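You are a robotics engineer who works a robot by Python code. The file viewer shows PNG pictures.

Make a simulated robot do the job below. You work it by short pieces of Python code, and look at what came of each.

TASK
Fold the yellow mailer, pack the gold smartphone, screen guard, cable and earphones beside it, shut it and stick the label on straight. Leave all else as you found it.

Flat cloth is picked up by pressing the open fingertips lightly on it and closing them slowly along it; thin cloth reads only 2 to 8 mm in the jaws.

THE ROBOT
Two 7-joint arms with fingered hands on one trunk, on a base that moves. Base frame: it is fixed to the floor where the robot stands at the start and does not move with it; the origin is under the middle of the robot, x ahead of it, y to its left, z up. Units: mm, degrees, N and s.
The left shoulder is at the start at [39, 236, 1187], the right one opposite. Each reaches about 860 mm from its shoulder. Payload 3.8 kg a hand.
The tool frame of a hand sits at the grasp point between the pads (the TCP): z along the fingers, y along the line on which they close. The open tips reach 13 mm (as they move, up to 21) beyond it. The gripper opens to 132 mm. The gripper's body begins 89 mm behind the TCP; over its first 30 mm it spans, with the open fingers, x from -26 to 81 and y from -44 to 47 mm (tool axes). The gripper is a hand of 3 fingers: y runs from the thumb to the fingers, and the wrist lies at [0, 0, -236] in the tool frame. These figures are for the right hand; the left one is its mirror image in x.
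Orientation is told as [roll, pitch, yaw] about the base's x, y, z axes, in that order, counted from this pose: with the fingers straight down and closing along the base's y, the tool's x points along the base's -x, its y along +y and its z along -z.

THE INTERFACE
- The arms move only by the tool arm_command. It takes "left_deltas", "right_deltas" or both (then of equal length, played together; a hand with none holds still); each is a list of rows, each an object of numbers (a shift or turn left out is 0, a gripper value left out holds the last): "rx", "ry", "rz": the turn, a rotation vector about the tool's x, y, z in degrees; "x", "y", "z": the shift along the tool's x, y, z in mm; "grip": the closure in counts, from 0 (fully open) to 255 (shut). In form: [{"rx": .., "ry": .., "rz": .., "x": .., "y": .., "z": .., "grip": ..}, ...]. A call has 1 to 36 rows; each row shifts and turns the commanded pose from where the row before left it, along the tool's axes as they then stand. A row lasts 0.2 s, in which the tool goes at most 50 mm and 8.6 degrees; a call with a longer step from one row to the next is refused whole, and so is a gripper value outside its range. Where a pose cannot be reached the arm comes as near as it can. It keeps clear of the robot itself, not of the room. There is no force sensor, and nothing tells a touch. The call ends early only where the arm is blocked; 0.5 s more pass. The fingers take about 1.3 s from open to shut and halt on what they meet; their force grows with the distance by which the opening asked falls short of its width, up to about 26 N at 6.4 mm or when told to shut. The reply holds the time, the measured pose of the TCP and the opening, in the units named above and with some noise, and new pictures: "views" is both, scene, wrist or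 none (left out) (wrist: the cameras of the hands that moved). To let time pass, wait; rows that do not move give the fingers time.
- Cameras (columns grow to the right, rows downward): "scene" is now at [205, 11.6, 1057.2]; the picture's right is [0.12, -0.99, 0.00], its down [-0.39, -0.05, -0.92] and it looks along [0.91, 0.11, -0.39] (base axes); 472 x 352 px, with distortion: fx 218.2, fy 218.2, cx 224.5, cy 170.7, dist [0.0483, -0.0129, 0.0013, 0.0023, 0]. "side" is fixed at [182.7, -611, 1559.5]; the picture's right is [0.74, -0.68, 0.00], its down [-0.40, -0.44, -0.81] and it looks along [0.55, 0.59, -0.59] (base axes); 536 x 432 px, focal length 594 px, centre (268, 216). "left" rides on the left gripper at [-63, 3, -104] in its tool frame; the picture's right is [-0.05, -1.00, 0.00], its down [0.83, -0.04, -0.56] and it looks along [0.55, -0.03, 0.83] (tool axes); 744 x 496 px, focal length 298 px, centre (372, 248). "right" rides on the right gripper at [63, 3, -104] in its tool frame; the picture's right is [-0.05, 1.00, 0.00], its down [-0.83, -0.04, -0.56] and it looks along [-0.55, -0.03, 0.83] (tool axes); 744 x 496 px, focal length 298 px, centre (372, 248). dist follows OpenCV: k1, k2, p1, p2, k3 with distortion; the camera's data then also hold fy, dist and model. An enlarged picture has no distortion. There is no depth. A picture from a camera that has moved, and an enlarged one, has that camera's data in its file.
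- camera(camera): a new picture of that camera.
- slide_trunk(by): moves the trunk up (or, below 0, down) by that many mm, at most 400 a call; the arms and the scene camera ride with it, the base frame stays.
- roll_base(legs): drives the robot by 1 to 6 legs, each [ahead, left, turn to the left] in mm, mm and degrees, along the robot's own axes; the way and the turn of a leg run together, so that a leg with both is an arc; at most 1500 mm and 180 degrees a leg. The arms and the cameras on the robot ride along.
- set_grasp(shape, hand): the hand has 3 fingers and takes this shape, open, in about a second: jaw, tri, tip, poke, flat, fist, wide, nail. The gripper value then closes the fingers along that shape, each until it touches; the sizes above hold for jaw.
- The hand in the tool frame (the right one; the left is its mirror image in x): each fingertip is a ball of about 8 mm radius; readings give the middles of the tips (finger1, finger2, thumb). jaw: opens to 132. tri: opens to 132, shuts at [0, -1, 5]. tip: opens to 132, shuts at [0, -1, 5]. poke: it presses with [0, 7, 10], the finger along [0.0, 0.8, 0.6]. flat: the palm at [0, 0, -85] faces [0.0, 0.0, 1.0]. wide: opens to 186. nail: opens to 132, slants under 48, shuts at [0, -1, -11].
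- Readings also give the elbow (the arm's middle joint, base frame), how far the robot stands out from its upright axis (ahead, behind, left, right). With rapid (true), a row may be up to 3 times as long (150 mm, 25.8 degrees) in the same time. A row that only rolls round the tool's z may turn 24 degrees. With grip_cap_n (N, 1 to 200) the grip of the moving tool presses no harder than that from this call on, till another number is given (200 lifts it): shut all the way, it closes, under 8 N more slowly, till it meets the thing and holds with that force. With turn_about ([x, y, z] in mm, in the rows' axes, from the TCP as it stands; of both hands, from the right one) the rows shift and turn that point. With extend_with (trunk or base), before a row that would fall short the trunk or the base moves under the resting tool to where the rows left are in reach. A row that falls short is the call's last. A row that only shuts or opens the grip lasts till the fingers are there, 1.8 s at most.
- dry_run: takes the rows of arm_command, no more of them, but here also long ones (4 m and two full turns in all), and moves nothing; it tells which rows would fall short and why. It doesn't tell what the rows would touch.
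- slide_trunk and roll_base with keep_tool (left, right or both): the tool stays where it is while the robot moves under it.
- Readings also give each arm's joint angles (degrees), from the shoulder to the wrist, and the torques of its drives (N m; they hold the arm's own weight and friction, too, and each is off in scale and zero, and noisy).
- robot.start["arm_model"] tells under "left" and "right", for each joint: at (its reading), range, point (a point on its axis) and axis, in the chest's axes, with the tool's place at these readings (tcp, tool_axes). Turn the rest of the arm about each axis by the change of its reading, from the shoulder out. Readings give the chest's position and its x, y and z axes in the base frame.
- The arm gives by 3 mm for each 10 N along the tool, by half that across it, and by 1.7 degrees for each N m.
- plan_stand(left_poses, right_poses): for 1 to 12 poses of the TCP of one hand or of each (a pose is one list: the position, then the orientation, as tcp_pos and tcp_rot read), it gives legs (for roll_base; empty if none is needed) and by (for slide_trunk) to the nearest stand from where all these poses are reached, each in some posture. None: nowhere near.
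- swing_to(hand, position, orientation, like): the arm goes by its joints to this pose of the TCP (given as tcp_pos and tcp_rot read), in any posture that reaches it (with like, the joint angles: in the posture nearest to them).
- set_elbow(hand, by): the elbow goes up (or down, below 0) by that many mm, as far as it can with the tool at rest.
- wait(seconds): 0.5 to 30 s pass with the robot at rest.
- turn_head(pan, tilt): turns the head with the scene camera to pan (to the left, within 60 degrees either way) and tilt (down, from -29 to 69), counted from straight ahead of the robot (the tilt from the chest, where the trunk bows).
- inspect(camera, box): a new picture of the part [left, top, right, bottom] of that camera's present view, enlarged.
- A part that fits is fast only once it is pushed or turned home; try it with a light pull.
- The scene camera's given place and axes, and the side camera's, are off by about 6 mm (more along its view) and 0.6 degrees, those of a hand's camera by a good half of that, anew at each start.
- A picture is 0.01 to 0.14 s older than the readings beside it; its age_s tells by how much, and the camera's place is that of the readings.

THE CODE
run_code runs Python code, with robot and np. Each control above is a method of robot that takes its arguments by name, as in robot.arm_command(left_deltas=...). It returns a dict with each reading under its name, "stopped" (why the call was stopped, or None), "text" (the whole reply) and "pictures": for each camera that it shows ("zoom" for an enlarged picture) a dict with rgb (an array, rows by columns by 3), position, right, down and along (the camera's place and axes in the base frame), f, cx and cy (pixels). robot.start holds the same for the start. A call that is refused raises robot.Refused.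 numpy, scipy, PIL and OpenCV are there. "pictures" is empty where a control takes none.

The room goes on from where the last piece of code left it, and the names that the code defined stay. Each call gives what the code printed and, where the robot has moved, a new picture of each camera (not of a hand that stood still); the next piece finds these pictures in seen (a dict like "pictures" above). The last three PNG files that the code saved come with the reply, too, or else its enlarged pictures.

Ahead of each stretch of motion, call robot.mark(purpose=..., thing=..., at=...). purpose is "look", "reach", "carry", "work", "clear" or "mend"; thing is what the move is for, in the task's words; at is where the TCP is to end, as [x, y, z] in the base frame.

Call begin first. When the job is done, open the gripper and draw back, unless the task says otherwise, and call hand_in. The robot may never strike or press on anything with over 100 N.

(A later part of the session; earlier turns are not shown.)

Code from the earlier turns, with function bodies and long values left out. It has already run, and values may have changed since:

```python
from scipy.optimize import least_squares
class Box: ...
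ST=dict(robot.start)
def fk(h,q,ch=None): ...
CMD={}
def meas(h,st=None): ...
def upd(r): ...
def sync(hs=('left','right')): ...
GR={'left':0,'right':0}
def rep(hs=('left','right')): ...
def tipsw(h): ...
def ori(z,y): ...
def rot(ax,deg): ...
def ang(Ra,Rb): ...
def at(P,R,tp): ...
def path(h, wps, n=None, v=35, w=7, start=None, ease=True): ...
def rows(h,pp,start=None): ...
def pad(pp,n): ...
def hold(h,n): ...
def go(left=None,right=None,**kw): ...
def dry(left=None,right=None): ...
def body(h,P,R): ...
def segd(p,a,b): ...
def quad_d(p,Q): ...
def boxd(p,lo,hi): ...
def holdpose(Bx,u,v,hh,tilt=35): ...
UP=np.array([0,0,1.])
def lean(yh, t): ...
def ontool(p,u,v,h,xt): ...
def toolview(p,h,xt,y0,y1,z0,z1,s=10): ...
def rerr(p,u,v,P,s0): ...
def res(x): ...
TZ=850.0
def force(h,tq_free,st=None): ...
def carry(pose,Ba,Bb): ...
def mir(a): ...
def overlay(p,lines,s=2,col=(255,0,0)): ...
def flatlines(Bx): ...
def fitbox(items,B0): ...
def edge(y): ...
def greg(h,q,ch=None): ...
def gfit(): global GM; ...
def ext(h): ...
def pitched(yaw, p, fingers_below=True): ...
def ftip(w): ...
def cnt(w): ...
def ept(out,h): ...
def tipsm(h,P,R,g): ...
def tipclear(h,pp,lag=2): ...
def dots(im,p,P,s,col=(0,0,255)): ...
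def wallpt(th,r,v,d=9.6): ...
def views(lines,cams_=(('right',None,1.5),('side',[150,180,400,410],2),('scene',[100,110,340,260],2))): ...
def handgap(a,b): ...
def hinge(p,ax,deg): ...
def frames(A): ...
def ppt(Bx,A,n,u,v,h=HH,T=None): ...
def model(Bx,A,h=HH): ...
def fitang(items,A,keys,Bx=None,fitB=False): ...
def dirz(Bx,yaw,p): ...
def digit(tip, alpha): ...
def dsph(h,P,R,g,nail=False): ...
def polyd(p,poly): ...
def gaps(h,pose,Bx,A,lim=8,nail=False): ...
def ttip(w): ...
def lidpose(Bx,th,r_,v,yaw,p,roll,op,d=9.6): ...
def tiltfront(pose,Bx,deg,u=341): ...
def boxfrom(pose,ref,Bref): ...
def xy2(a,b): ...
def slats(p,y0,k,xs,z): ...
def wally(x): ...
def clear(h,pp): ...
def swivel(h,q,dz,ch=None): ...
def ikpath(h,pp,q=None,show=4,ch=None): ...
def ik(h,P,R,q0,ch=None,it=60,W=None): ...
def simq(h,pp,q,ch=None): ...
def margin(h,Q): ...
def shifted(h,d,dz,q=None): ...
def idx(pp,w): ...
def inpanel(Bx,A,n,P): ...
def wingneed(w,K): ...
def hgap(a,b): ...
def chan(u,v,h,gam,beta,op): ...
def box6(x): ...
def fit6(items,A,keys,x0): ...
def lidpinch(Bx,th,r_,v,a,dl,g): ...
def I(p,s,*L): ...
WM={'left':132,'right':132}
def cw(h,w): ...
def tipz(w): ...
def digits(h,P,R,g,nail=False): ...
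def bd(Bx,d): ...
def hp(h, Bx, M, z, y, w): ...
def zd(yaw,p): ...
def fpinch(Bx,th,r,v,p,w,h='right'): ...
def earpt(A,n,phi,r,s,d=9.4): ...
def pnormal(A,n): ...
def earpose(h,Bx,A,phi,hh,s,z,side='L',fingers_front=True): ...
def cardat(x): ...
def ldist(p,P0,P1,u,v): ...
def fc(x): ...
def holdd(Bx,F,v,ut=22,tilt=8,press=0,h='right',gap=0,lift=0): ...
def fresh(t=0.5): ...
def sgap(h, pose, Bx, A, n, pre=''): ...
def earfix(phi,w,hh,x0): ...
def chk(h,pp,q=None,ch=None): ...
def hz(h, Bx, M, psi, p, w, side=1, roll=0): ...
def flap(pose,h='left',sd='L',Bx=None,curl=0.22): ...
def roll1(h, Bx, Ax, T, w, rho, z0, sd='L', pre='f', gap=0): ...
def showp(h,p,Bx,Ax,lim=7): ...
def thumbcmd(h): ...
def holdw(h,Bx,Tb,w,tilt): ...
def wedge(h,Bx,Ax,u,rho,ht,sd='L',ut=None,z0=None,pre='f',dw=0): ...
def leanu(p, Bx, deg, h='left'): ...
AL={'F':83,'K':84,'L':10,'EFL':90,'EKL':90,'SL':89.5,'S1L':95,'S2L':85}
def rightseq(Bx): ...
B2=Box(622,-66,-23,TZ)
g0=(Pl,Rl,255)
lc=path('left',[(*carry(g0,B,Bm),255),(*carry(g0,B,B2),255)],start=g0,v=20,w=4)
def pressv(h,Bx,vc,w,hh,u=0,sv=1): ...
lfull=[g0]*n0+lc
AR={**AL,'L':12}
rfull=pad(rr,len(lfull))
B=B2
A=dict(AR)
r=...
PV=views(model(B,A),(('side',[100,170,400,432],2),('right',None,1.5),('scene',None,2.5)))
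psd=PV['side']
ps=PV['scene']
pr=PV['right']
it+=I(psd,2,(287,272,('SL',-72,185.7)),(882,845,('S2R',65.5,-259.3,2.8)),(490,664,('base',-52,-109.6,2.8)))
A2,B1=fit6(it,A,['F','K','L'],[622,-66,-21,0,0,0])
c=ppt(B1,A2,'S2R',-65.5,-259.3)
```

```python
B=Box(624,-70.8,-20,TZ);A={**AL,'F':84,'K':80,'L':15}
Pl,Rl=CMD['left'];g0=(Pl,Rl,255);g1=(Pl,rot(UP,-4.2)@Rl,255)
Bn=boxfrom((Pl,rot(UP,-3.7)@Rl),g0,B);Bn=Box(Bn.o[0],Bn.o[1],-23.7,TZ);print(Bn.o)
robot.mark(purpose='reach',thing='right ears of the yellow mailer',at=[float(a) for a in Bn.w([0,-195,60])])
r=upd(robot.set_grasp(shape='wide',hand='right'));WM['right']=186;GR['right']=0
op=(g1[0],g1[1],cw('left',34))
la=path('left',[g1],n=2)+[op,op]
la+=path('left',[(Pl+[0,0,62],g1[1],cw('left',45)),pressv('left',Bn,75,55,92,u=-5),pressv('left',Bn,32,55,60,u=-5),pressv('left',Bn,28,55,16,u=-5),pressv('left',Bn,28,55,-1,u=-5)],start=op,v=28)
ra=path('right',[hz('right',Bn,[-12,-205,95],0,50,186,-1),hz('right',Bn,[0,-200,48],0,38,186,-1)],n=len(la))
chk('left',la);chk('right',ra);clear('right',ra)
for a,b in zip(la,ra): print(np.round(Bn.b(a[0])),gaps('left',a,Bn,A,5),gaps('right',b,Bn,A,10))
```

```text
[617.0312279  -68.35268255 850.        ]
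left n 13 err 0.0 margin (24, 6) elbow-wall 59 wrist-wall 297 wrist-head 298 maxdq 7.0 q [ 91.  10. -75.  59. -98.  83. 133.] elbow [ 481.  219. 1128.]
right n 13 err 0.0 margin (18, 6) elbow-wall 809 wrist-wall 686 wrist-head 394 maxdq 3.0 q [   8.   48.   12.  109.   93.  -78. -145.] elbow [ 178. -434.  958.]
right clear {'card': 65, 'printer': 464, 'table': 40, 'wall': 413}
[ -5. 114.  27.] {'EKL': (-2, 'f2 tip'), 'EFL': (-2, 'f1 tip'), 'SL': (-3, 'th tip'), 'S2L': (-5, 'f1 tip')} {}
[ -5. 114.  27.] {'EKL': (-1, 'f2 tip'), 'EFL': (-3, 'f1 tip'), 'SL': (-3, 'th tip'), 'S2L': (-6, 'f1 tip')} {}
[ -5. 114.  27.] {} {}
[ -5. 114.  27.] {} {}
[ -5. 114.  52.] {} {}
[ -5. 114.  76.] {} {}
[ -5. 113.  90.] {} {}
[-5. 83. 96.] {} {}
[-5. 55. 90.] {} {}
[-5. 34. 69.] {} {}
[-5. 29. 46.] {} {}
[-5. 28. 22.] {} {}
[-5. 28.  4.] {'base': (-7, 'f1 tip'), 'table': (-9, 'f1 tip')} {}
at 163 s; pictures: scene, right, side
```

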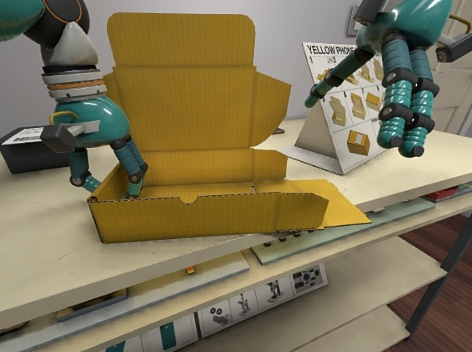

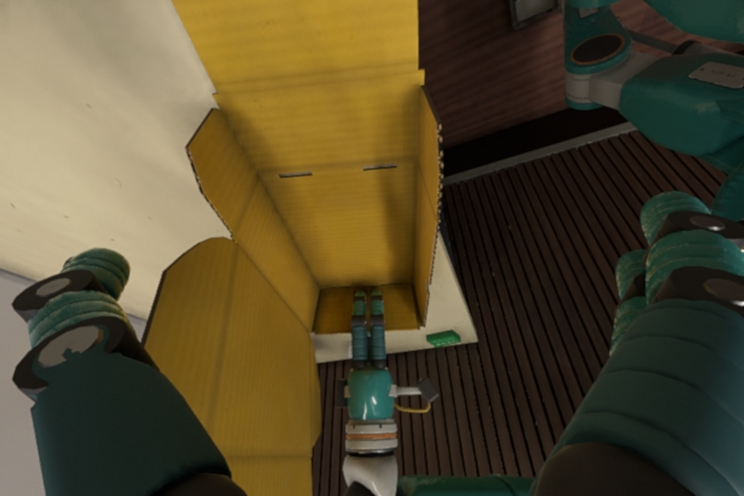

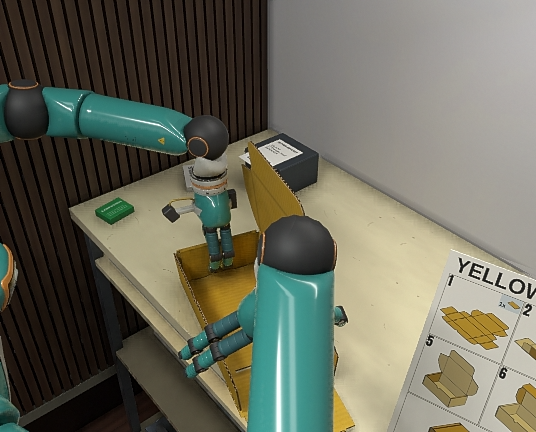

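```python
la=path('left',[g1],n=2)+[op,op]
la+=path('left',[(Pl+[0,0,62],g1[1],cw('left',45)),pressv('left',Bn,75,55,94,u=-5),pressv('left',Bn,32,55,60,u=-5),pressv('left',Bn,28,55,15,u=-5)],start=op,v=28)
la+=path('left',[pressv('left',Bn,28,55,-1,u=-5)],start=la[-1],n=3)
ra=path('right',[hz('right',Bn,[-12,-205,95],0,50,186,-1),hz('right',Bn,[0,-200,48],0,38,186,-1)],n=len(la))
go(la,ra,grip_cap_n=200)
B=Bn;print(ext('left'),B.b(tipsw('left')),B.b(tipsw('right')))
PV=views(model(B,A),(('left',None,1.5),('right',None,1.5),('scene',None,2.5)))
```

```text
left tcp [624.3 -41.8 867.3] rpy [0.5, 0.3, 156.2] err [ 0.6 -1.1 13.8] rot err [-0.6 -0.1 -0.1] w 53.5
   tips [[-11.9, 33.6, 5.3], [11.5, 34.6, 5.3], [-0.7, -35.6, 3.7]] q [92.3, 11.3, -74.9, 60.1, -97.4, 83.9, 133.1] elbow [483.7, 221.0, 1135.1] tq [4.88, 2.12, -0.11, -0.33, -0.49, -0.76, 0.16]
right tcp [ 540.3 -242.6  890.7] rpy [-0.3, -51.7, 66.5] err [-0.5 -0.5  0.7] rot err [-0.3 -0.  -0. ] w 184.9
   tips [[12.5, 100.5, -11.0], [-13.0, 103.1, -13.1], [-0.6, -101.5, -16.0]] q [7.7, 48.0, 11.7, 109.0, 93.0, -78.0, -144.5] elbow [178.7, -433.4, 959.7] tq [5.94, 10.06, 5.56, 3.66, 0.56, 0.32, 0.16]
[-3.2  2.3 27. ] [[-15.94937501  -6.38923169  12.23117406]
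 [  7.44847763  -7.43003214  12.36242203]
 [ -4.63396445  62.80245212  13.28586602]] [[-100.72146446 -206.71130551   37.38163463]
 [-103.38186064 -192.55346469   58.68651284]
 [ 101.23660937 -202.64106848   51.41657617]]
at 168 s; pictures: scene, right, left, side, a.png, b.png, c.png
```

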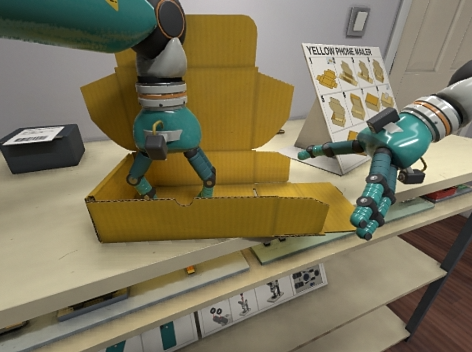

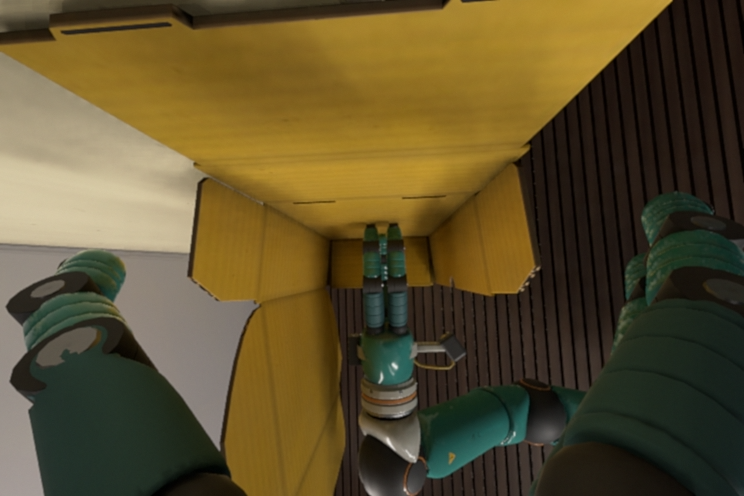

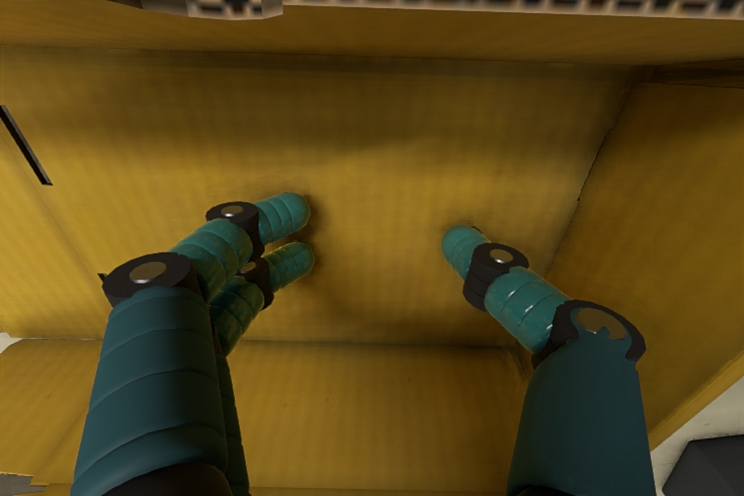

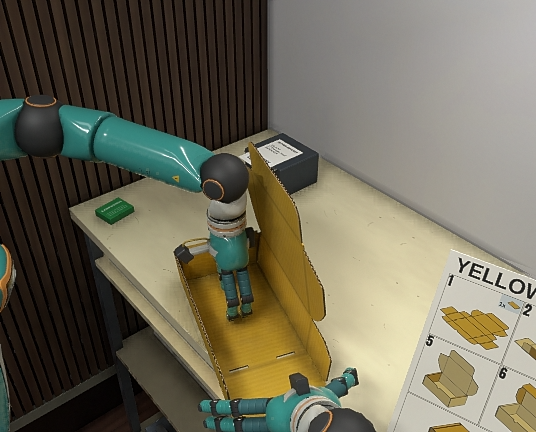

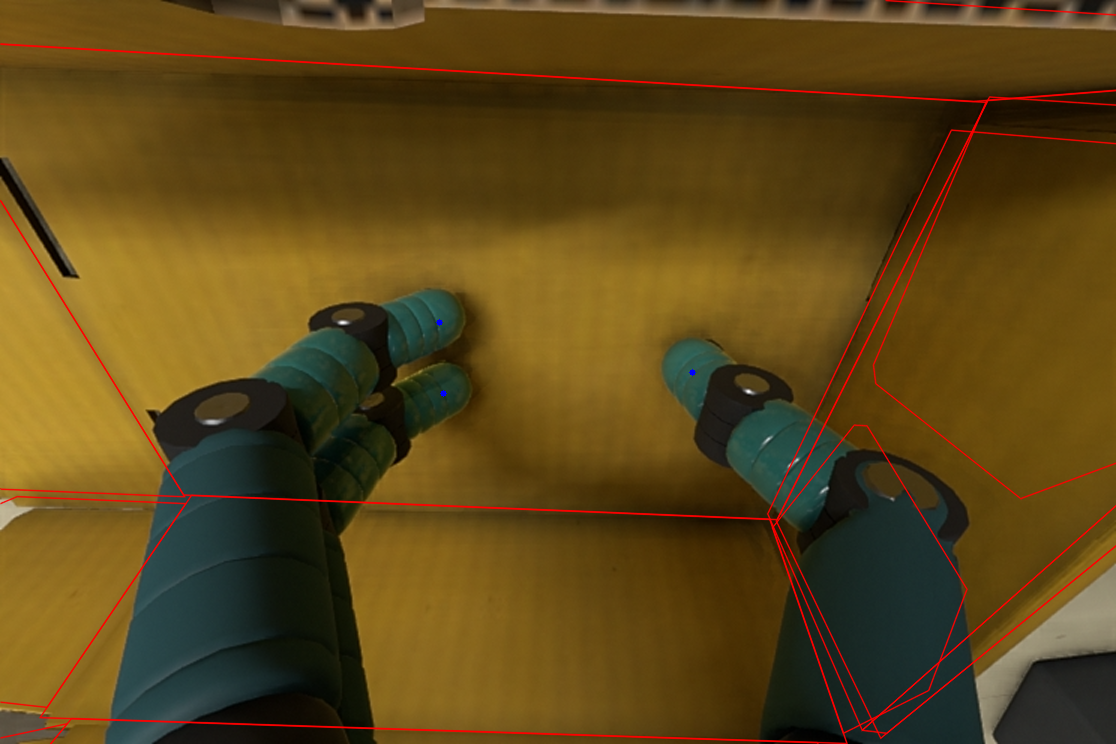

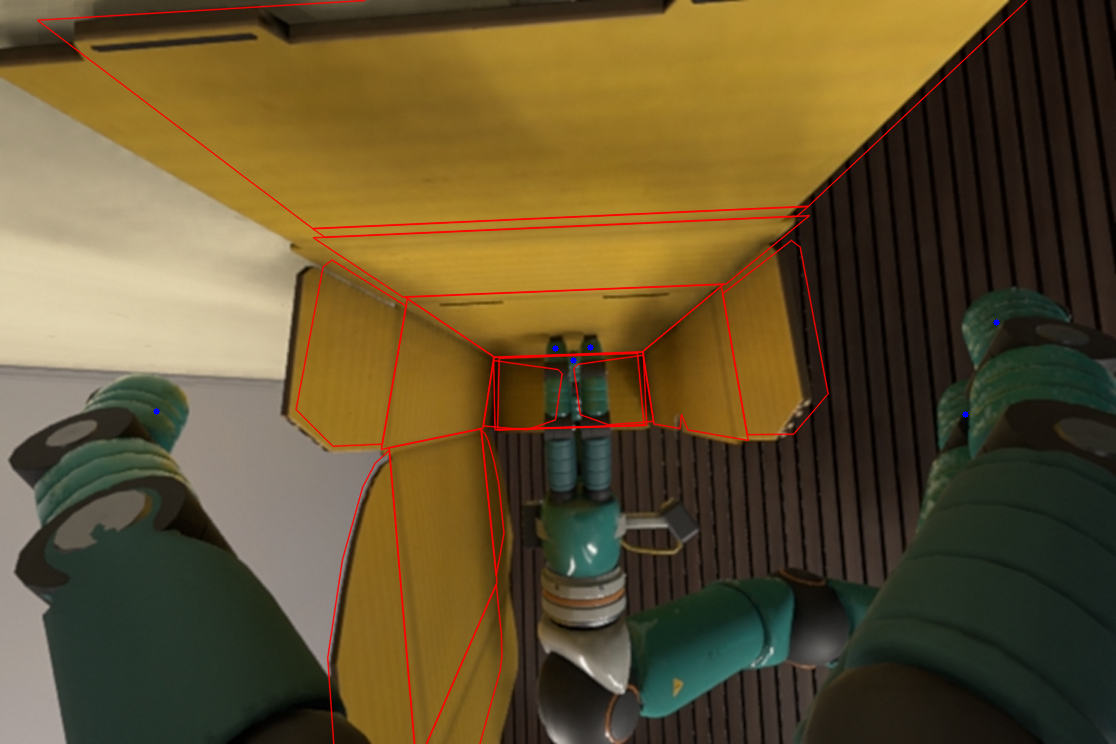

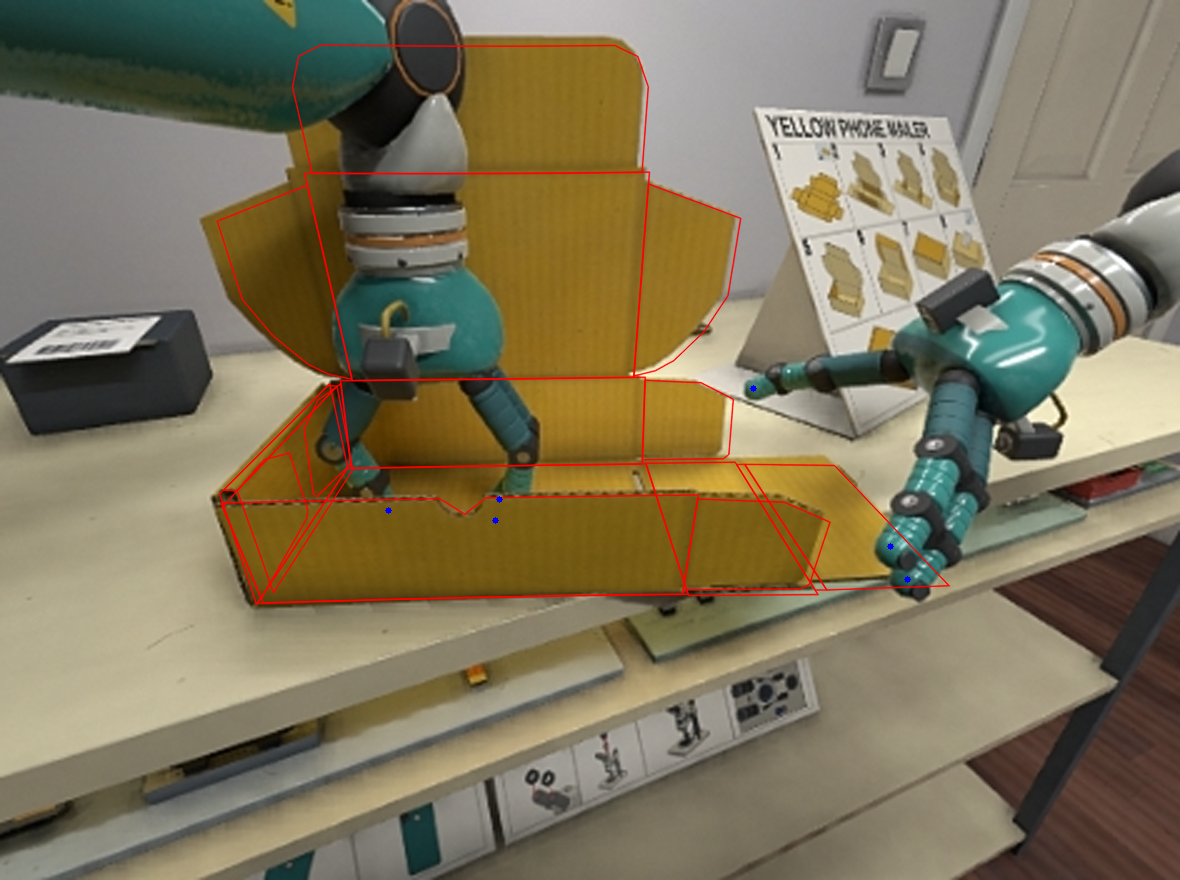

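```python
pl=PV['left'];ps=PV['scene'];pr=PV['right']
it=I(ps,2.5,(821,515,('EFR',-122,-180)),(724,396,('EKR',122,-180,2.8)),(734,215,('WR',251,-165,2.8)),(201,219,('WL',251,165,2.8)),(254,606,('base',-72.4,117.4,0)),(216,500,('F',-140,113)),(821,458,('S2R',65.5,-259.3,2.8)))
it+=I(pr,1.5,(440,305,('base',52,-109.6,2.8)),(503,302,('base',23,-109.6,2.8)),(603,297,('base',-23,-109.6,2.8)),(668,294,('base',-52,-109.6,2.8)),(795,217,('SR',-72,-185.7,2.8)),(291,246,('SR',72,-185.7,2.8)),(286,414,('EKR',122,-180)),(807,402,('EFR',-122,-180)),(384,451,('K',139.8,-113)))
it+=I(pl,1.5,(70,277,('base',-23,-109.6,2.8)),(2,157,('base',-52,-109.6,2.8)),(152,410,('base',23,-109.6,2.8)))
A,B=fitang(it,A,['F','K','L'],B,True)
c=ppt(B,A,'S2R',-65.5,-259.3);print(c,edge(c[1])-c[0],B.b(tipsw('right')))
W=[hz('right',B,[0,-163,37],0,37,178,-1),hz('right',B,[0,-156,37],0,37,128,-1),hz('right',B,[0,-147,37],0,37,95,-1),hz('right',B,[0,-139,37],0,37,66,-1)]
for p,phi in zip(W,(0,22,45,68)): print(gaps('right',p,B,{**A,'EFR':phi,'EKR':phi},9))
```

```text
{'F': np.float64(84.3), 'K': np.float64(82.7), 'L': np.float64(12.7), 'x': np.float64(619.1), 'y': np.float64(-67.6), 'yaw': np.float64(-22.2)} [ 1.2 -0.3  1.3  0.5  0.4  1.1  1.1  1.1 -0.2  1.2  1.7  1.4  1.6  0.2
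  1.3 -0.5  0.5 -0.5  0.1 -0.3 -0.5 -0.3 -2.6  1.3  2.6  0.6  1.5 -1.
 -0.6 -2.3 -1.  -0.5  0.1  0.7 -1.1  1.8  0.   0.3]
[ 460.67051316 -283.02489051  851.4       ] 58.18765520053819 [[-107.89637509 -205.43127052   37.38163463]
 [-110.17368835 -191.20678428   58.68651284]
 [  94.09798246 -206.81327405   51.41657617]]
{'EKR': (-3, 'th mid'), 'EFR': (0, 'f2 dist')}
{'EKR': (4, 'th tip'), 'EFR': (1, 'f2 tip')}
{'EKR': (1, 'th tip'), 'EFR': (-4, 'f2 tip')}
{'EKR': (2, 'th tip'), 'EFR': (-5, 'f2 tip')}
at 168 s; pictures: none, as the robot has not moved
```

```python
W=[hz('right',B,[0,-188,39],0,38,186,-1),hz('right',B,[0,-162,37],0,37,176,-1)]
ra=path('right',W,n=4)
ra+=path('right',[hz('right',B,[0,-151,37],0,37,125,-1),hz('right',B,[0,-145,37],0,37,92,-1),hz('right',B,[0,-139,37],0,37,64,-1)],start=ra[-1],n=11)
ra=pad(ra,len(ra)+4);chk('right',ra)
robot.mark(purpose='work',thing='right ears of the yellow mailer',at=[float(a) for a in ra[-1][0]])
go(right=ra,grip_cap_n=10)
print(ext('left'),B.b(tipsw('right')))
A.update(EFR=72,EKR=70)
PV=views(model(B,A),(('right',None,1.5),('scene',[180,110,400,260],2)))
```

```text
right n 19 err 0.0 margin (26, 7) elbow-wall 793 wrist-wall 738 wrist-head 417 maxdq 2.0 q [  14.   45.    6.  108.   90.  -77. -142.] elbow [ 211. -420.  949.]
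right tcp [ 564.9 -201.   888.9] rpy [-0.5, -53.1, 68.2] err [-0.4 -1.4 -0.8] rot err [-0.  -0.3 -0. ] w 91.6
   tips [[11.5, 45.4, 5.6], [-11.8, 52.9, 6.7], [0.3, -59.0, 5.2]] q [14.0, 45.5, 5.5, 108.0, 89.8, -76.3, -141.9] elbow [211.2, -423.1, 947.0] tq [7.01, 7.56, 4.62, 4.05, 0.63, 0.47, 0.16]
[-1.2  0.8 23.2] [[ -45.23113199 -146.41634516   26.10352388]
 [ -52.81314786 -131.54108152   44.03644241]
 [  59.12440256 -140.09622767   35.84716403]]
at 174 s; pictures: scene, right, side, a.png, b.png
```

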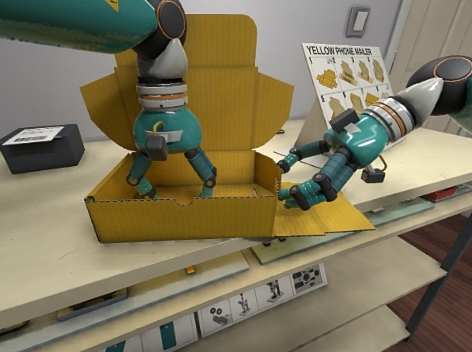

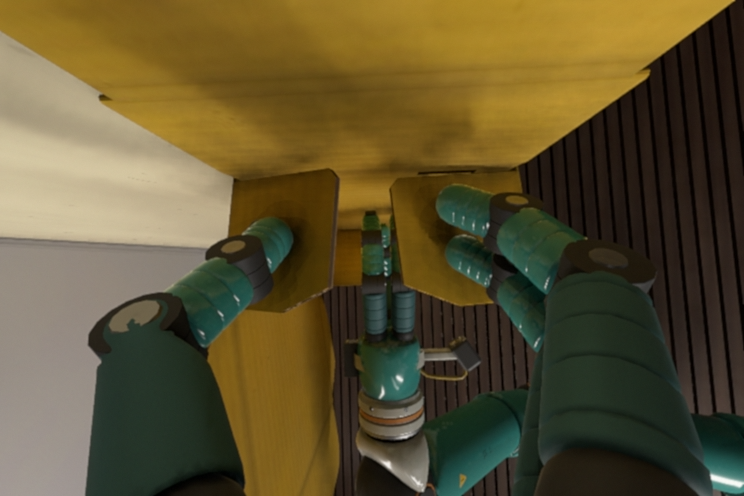

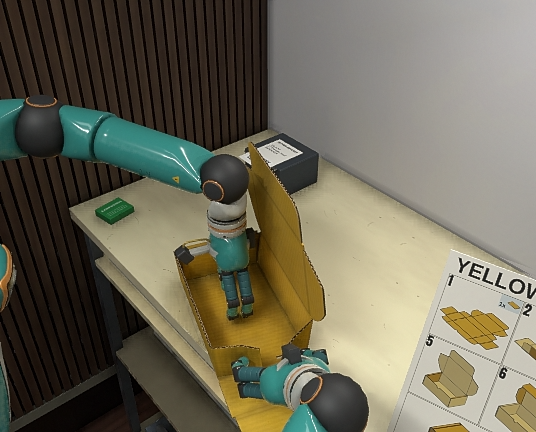

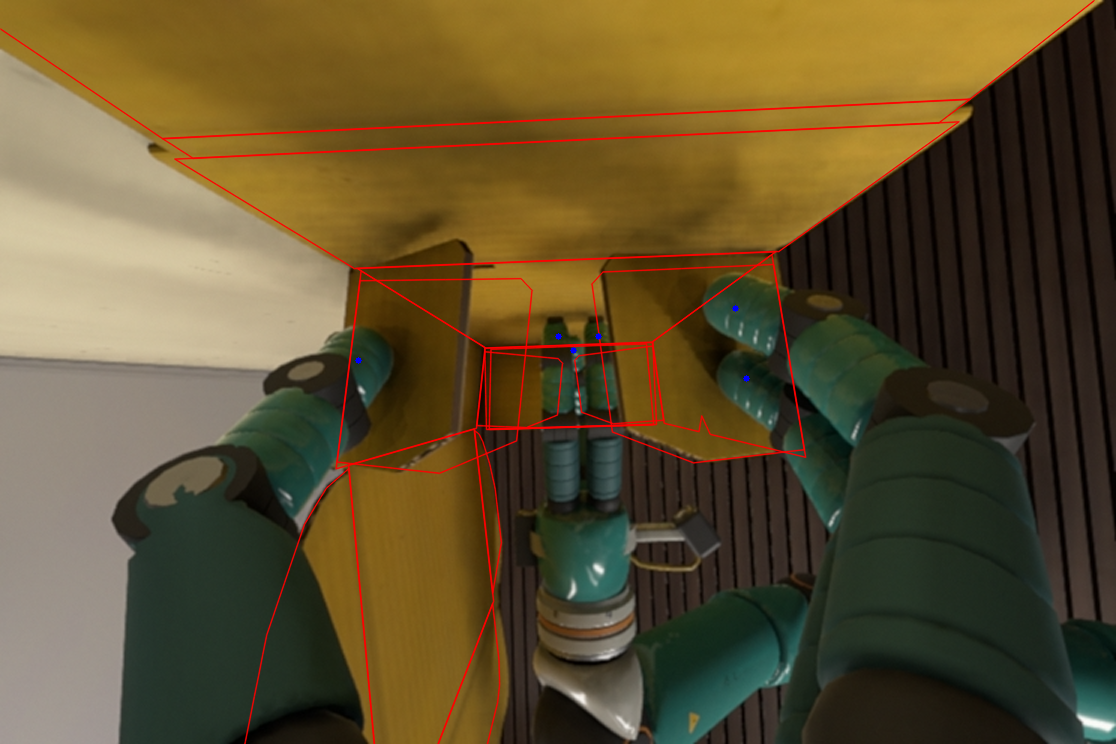

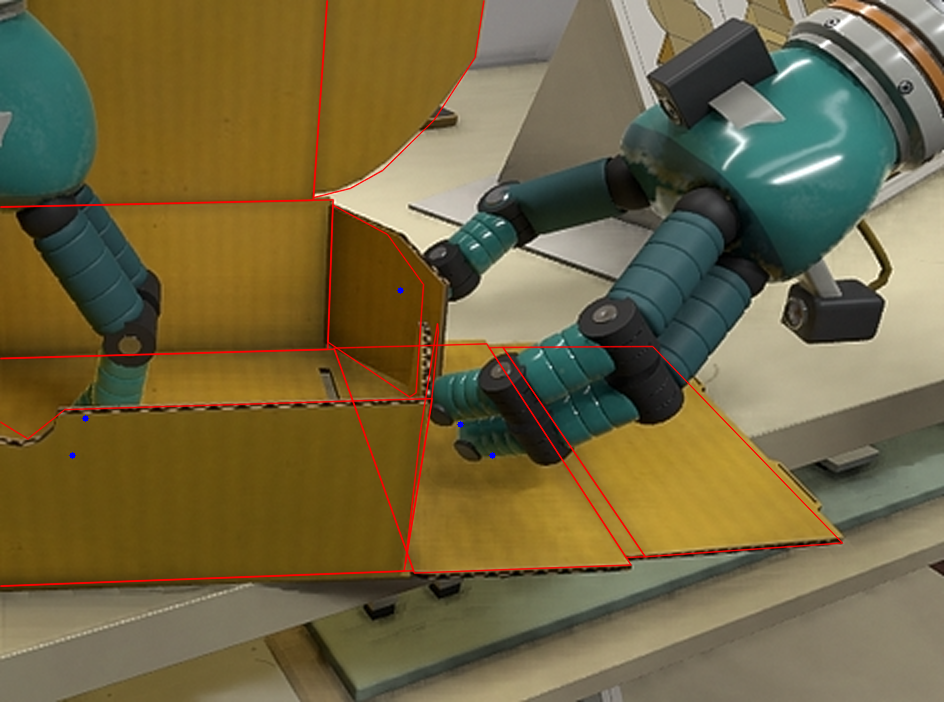

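```python
fresh()
wr=ST['right_width']
def earfixR(phi,w,hh,x0):
    Ax={**A,'EFR':phi,'EKR':phi}
    f=lambda x:[sgap('right',hz('right',B,[x[0],x[1],hh],0,37,w,-1),B,Ax,n,p)[0] for n,p in(('EFR','f'),('EKR','th'))]
    s=least_squares(f,x0);return s.x,s.fun
for phi,v0 in ((110,-110),(125,-98),(135,-88),(142,-80)):
    x,e=earfixR(phi,wr,38,[0,v0]);print(phi,np.round(x,1),np.round(e,1),gaps('right',hz('right',B,[*x,38],0,37,wr,-1),B,{**A,'EFR':phi,'EKR':phi},8))
if 55<wr<72:
    g=GR['right']
    ra=path('right',[(*hz('right',B,[3,-112,38],0,37,wr,-1)[:2],g),(*hz('right',B,[x[0],x[1],38],0,37,wr,-1)[:2],g)],n=7);ra=pad(ra,9)
    print(hgap((*meas('left'),GR['left']),ra[-1]));chk('right',ra)
    robot.mark(purpose='work',thing='right ears of the yellow mailer',at=[float(a) for a in ra[-1][0]])
    go(right=ra)
    print(ext('left'),ext('right'),B.b(tipsw('right')))
    A.update(EFR=140,EKR=140)
    PV=views(model(B,A),(('right',None,1.5),('scene',[180,110,400,260],2),('left',None,1.5)))
```

```text
left tcp [624.1 -41.7 865.5] rpy [0.3, 0.5, 156.2] err [ 0.4 -1.  12. ] rot err [-0.5 -0.3 -0.1] w 54.2
   tips [[-11.9, 31.8, 3.8], [11.7, 34.4, 3.9], [0.6, -35.2, 3.0]] q [92.3, 11.3, -75.0, 60.3, -97.6, 83.8, 133.4] elbow [482.5, 223.4, 1133.8] tq [6.32, 2.83, 0.47, -0.02, -0.24, -0.21, 0.22]
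right tcp [ 565.  -200.8  888.5] rpy [-0.3, -53.1, 68.2] err [-0.3 -1.2 -1.2] rot err [ 0.  -0.2  0.1] w 60.1
   tips [[12.2, 38.4, 5.5], [-12.7, 38.1, 4.6], [0.2, -38.8, 4.8]] q [13.9, 45.5, 5.5, 108.0, 89.8, -76.2, -141.8] elbow [211.2, -423.1, 947.0] tq [7.17, 8.14, 4.8, 4.49, 0.79, 0.47, 0.16]
110 [  10.  -113.2] [-0.  0.] {'EKR': (0, 'th tip'), 'EFR': (0, 'f2 tip')}
125 [   5.2 -102.3] [-0.  0.] {'EKR': (0, 'th tip'), 'EFR': (0, 'f2 tip')}
135 [  3.6 -93. ] [0. 0.] {'EKR': (0, 'th tip'), 'EFR': (0, 'f2 tip')}
142 [  2.8 -84.7] [-0.  0.] {'EKR': (0, 'th tip'), 'EFR': (0, 'f2 tip')}
35
right n 9 err 0.1 margin (31, 7) elbow-wall 773 wrist-wall 687 wrist-head 383 maxdq 1.0 q [  20.   42.   -1.  108.   84.  -74. -136.] elbow [ 243. -402.  941.]
right tcp [ 588.1 -150.8  890. ] rpy [-0.5, -53.0, 68.2] err [-0.4 -0.4 -0.7] rot err [-0.1 -0.3 -0. ] w 62.6
   tips [[11.9, 38.8, 4.6], [-11.9, 39.0, 5.3], [-0.2, -40.0, 4.5]] q [20.1, 41.7, -0.6, 108.2, 83.4, -74.7, -136.0] elbow [242.5, -396.3, 937.4] tq [9.1, 6.3, 4.71, 4.32, 0.71, 0.55, 0.14]
[-1.5  0.4 22.6] [-0.1 -2.1 -0.6] [[-36.0759057  -92.24077868  27.52422544]
 [-36.36159373 -77.3586428   46.10944575]
 [ 42.67768433 -85.10194145  37.66173302]]
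at 177 s; pictures: scene, right, side, a.png, b.png, c.png
```

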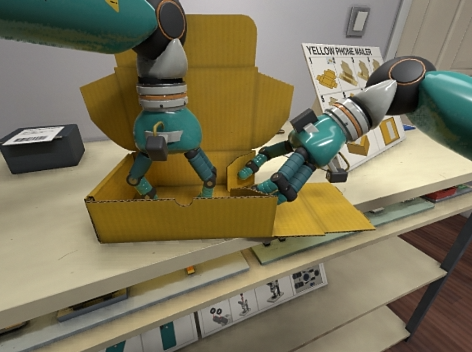

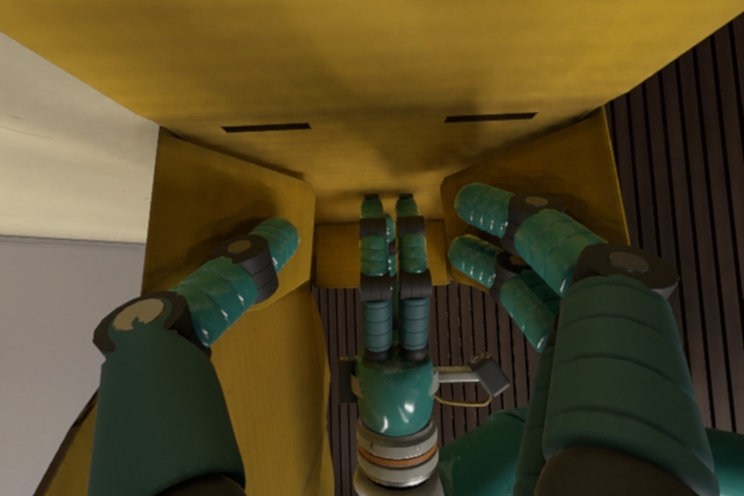

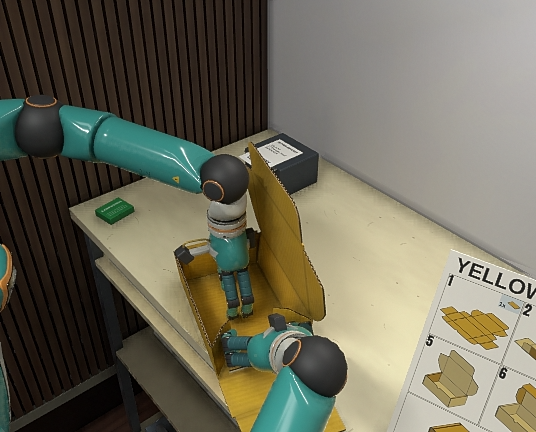

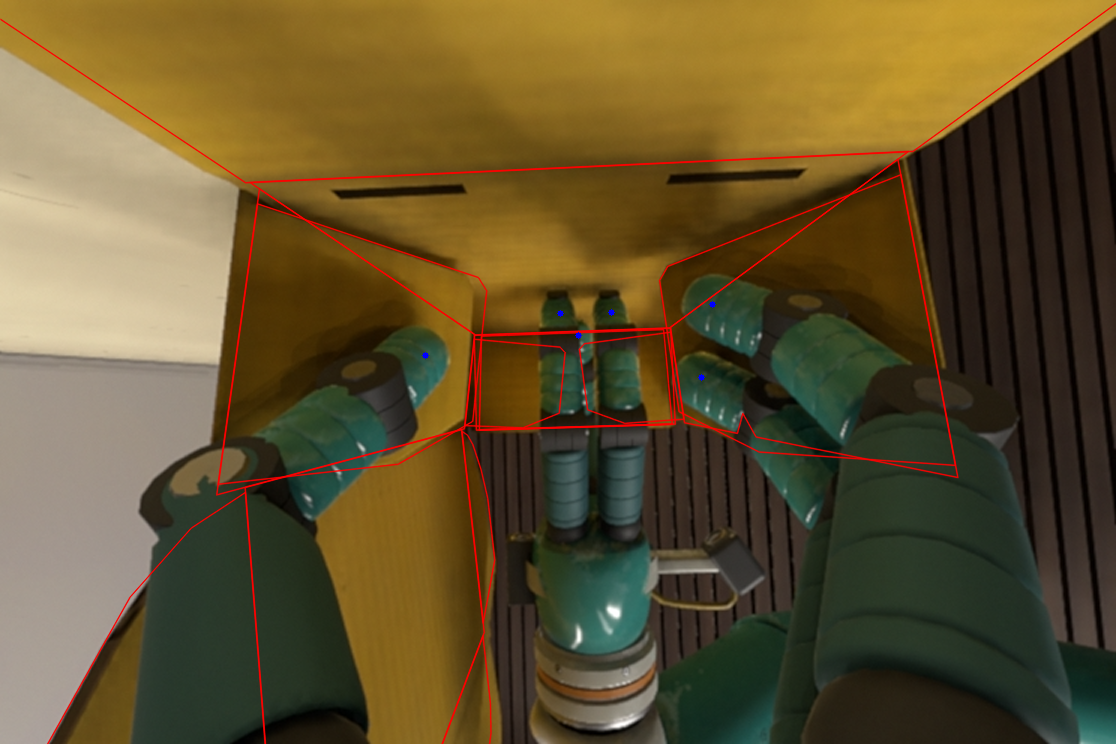

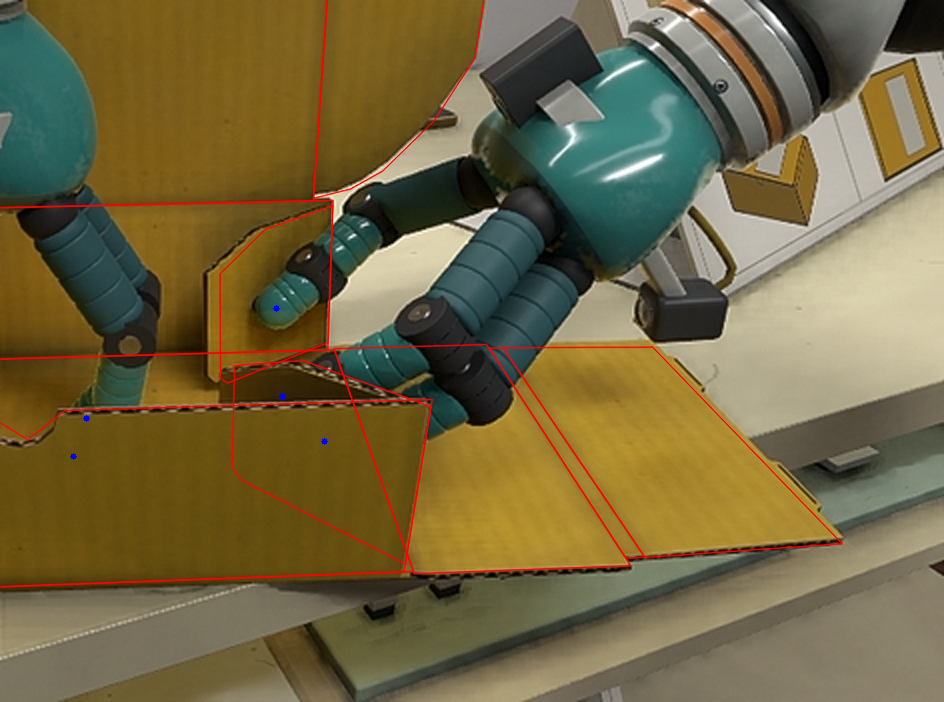

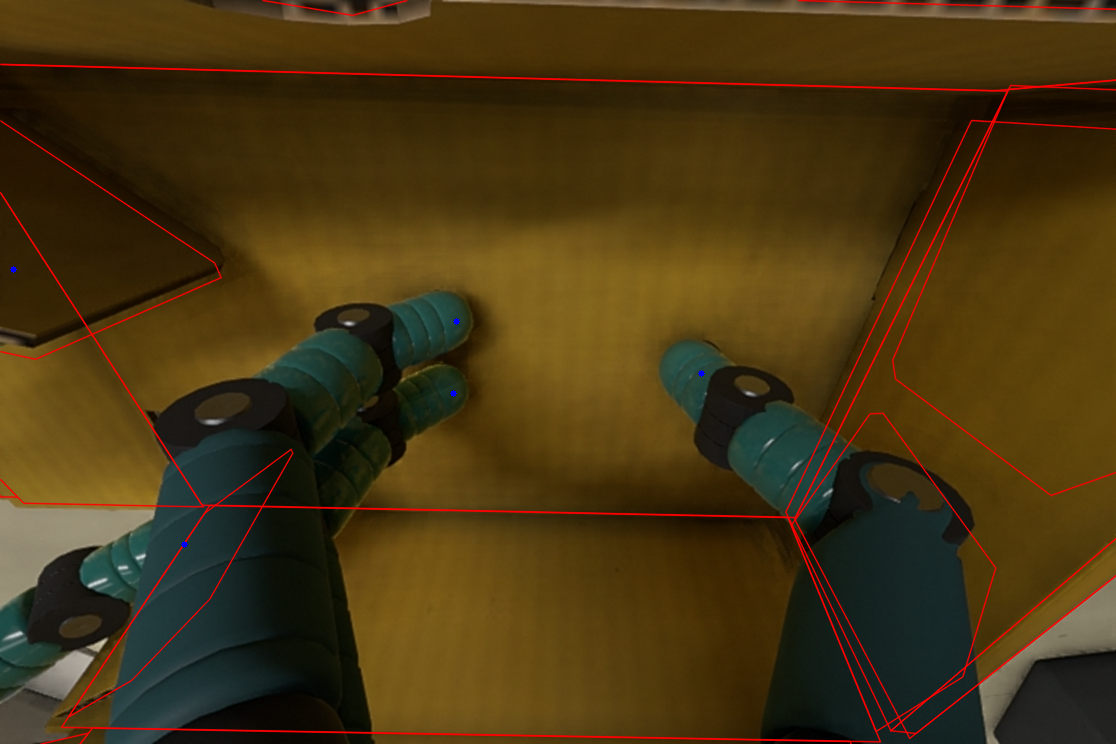

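```python
for phi,v0 in ((148,-77),(153,-70)):
    x,e=earfixR(phi,wr,36,[3,v0]);p=hz('right',B,[*x,36],0,37,wr,-1);print(phi,np.round(x,1),np.round(e,1),gaps('right',p,B,{**A,'EFR':phi,'EKR':phi},8),hgap((*meas('left'),GR['left']),p))
x,e=earfixR(152,wr,36,[3,-71])
ra=pad(path('right',[(*hz('right',B,[x[0],x[1],36],0,37,wr,-1)[:2],GR['right'])],n=3),5)
go(right=ra)
print(ext('left'),ext('right'),B.b(tipsw('right')))
A.update(EFR=152,EKR=152)
PV=views(model(B,A),(('right',None,1.5),('scene',[180,110,400,260],2)))
```

```text
148 [  2.3 -75.8] [ 0. -0.] {'EKR': (0, 'th tip'), 'EFR': (0, 'f2 dist')} 27
153 [  2. -68.] [ 0. -0.] {'K': (8, 'th mid'), 'EKR': (0, 'th dist'), 'EFR': (0, 'f2 dist')} 20
right tcp [ 593.5 -134.8  888.2] rpy [-0.3, -53.1, 68.1] err [ 0.   1.3 -0.5] rot err [ 0.  -0.2  0. ] w 62.6
   tips [[11.9, 38.8, 4.6], [-11.9, 39.0, 5.3], [-0.2, -40.0, 4.5]] q [21.5, 40.5, -2.6, 108.1, 81.6, -73.9, -134.6] elbow [253.6, -393.0, 934.8] tq [8.2, 6.41, 4.54, 3.91, 0.41, 0.45, 0.15]
[-1.5  0.2 22.7] [ 0.  -1.   0.6] [[-37.13054973 -75.40455925  25.79987878]
 [-37.39256537 -60.55496254  44.4114565 ]
 [ 41.63675472 -68.20092217  35.7838341 ]]
at 179 s; pictures: scene, right, side, a.png, b.png
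```

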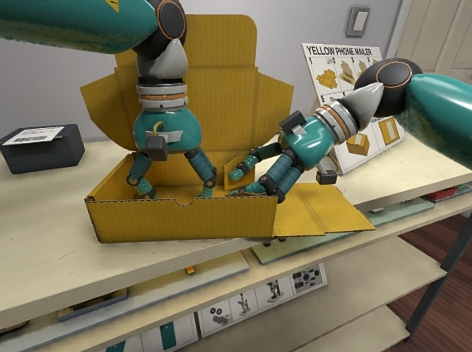

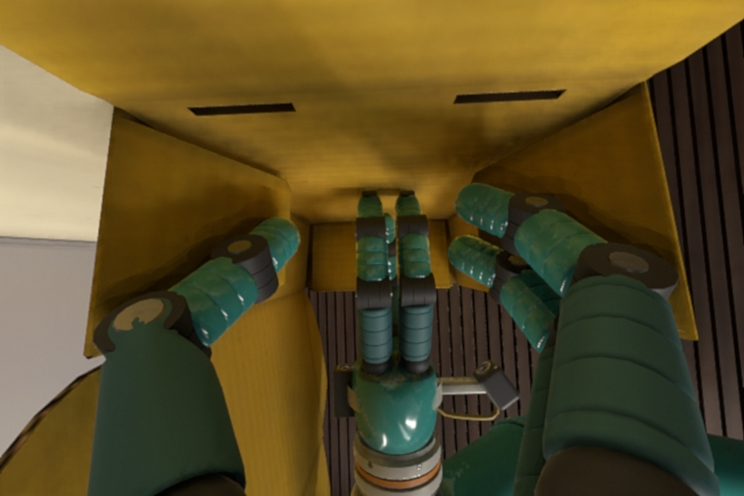

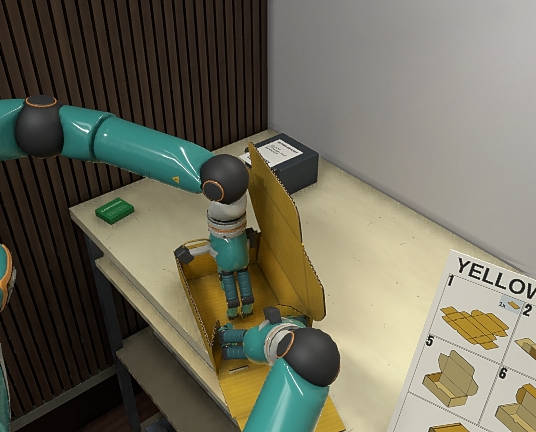

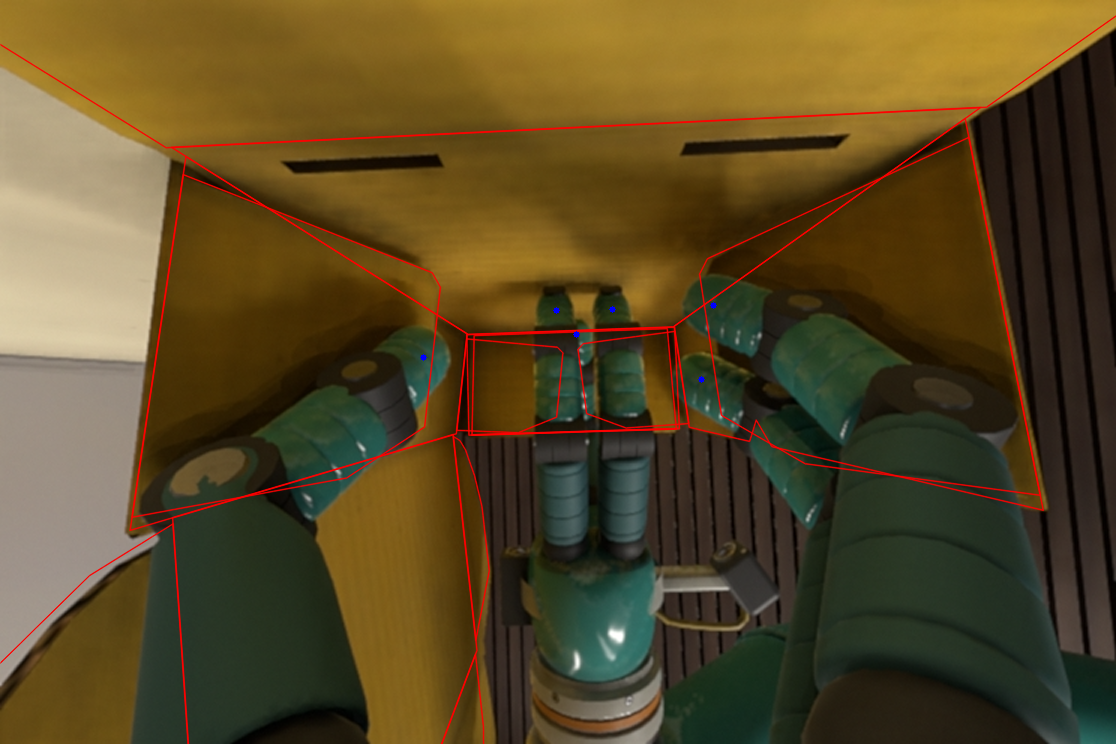

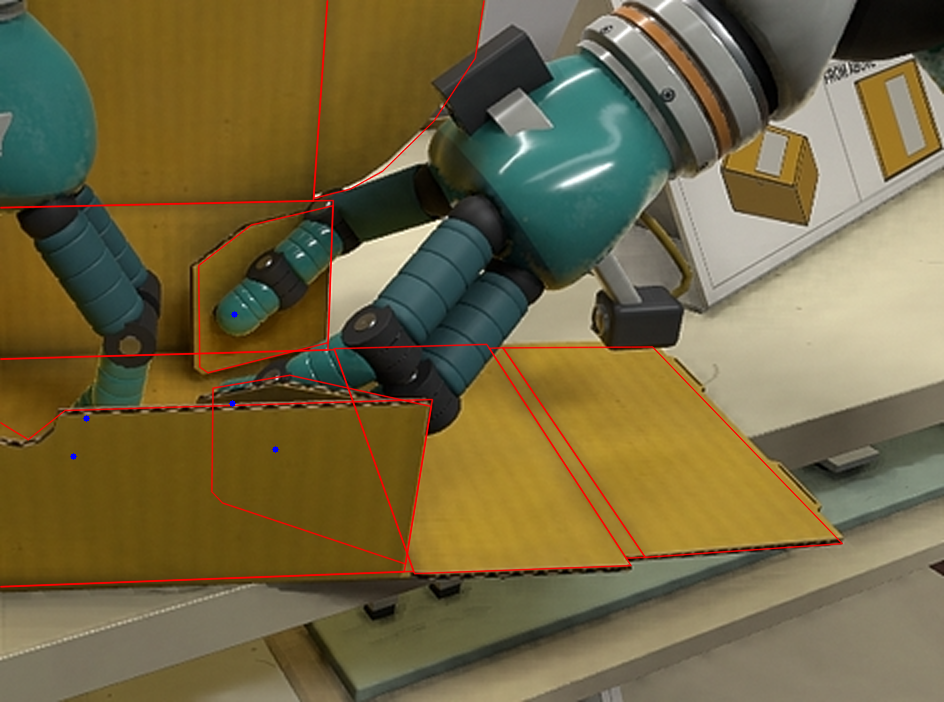

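```python
A.update(EFR=83,EKR=83)
W=[(*hz('right',B,[1,-135,42],0,37,63,-1)[:2],GR['right']),hz('right',B,[-45,-195,48],12,34,25,-1),hz('right',B,[-100,-232,15],26,27,6,-1),hz('right',B,[-97,-235,-25],28,24,6,-1),hz('right',B,[-54,-232,-27],28,24,6,-1)]
ra=path('right',W,v=30)
q=chk('right',ra);clear('right',ra)
for p in ra[-6:]: print(np.round(B.b(p[0])),gaps('right',p,B,A,12))
d=dry(right=ra)
```

```text
right n 12 err 0.1 margin (13, 4) elbow-wall 707 wrist-wall 693 wrist-head 387 maxdq 10.0 q [ -18.   25.   20.  118.   88.  -57. -154.] elbow [  21. -339.  910.]
right clear {'card': 98, 'printer': 362, 'table': 20, 'wall': 415}
[ -81. -221.   40.] {}
[-101. -234.   23.] {}
[-101. -237.   -3.] {}
[ -98. -239.  -23.] {}
[ -81. -238.  -25.] {'S2R': (9, 'th mid')}
[ -56. -236.  -25.] {'S2R': (5, 'f2 dist')}
every row is in reach
right fingertips at the last pose, as now bent (base frame): [[453.0, -235.0, 811.0], [461.0, -228.0, 833.0], [507.0, -293.0, 823.0]]
at 179 s; pictures: scene, side
```

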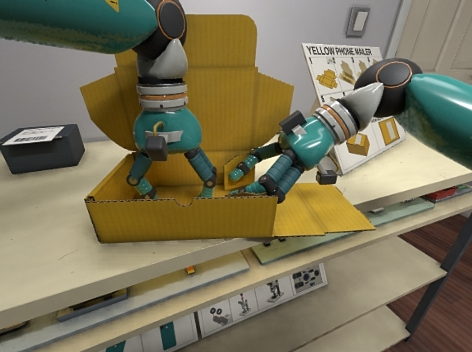

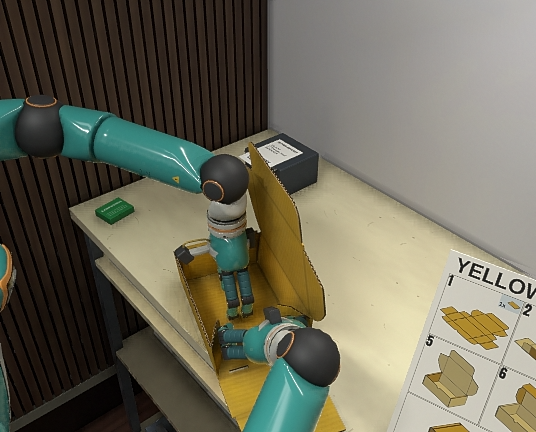

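```python
W[-1]=hz('right',B,[-47,-232,-27],28,24,6,-1)
ra=path('right',W,v=30);clear('right',ra)
robot.mark(purpose='reach',thing='right side wall of the yellow mailer',at=[float(a) for a in ra[-1][0]])
go(right=ra,grip_cap_n=12)
print(ext('left'),B.b(tipsw('right')))
PV=views(model(B,A),(('left',None,1.5),('scene',[200,120,420,280],2),('side',[170,290,370,432],2)))
```

```text
right clear {'card': 98, 'printer': 362, 'table': 16, 'wall': 416}
right tcp [ 484.8 -266.   823.2] rpy [0.1, -66.0, 39.8] err [-0.1  1.4 -1.6] rot err [0. 0. 0.] w 5.3
   tips [[12.4, 5.1, 3.0], [-11.9, 7.2, 2.9], [-0.1, -4.0, 1.0]] q [-16.6, 25.5, 20.6, 116.9, 88.4, -57.5, -153.5] elbow [30.5, -337.8, 906.9] tq [0.12, 5.42, 3.98, 5.23, 0.54, 0.35, 0.18]
[-1.2  0.4 23. ] [[ -55.1640187  -234.07220633  -39.34455131]
 [ -52.41456927 -224.44545935  -17.10323232]
 [ -45.591318   -235.46513462  -27.11822103]]
at 181 s; pictures: scene, right, side, a.png, b.png, c.png
```

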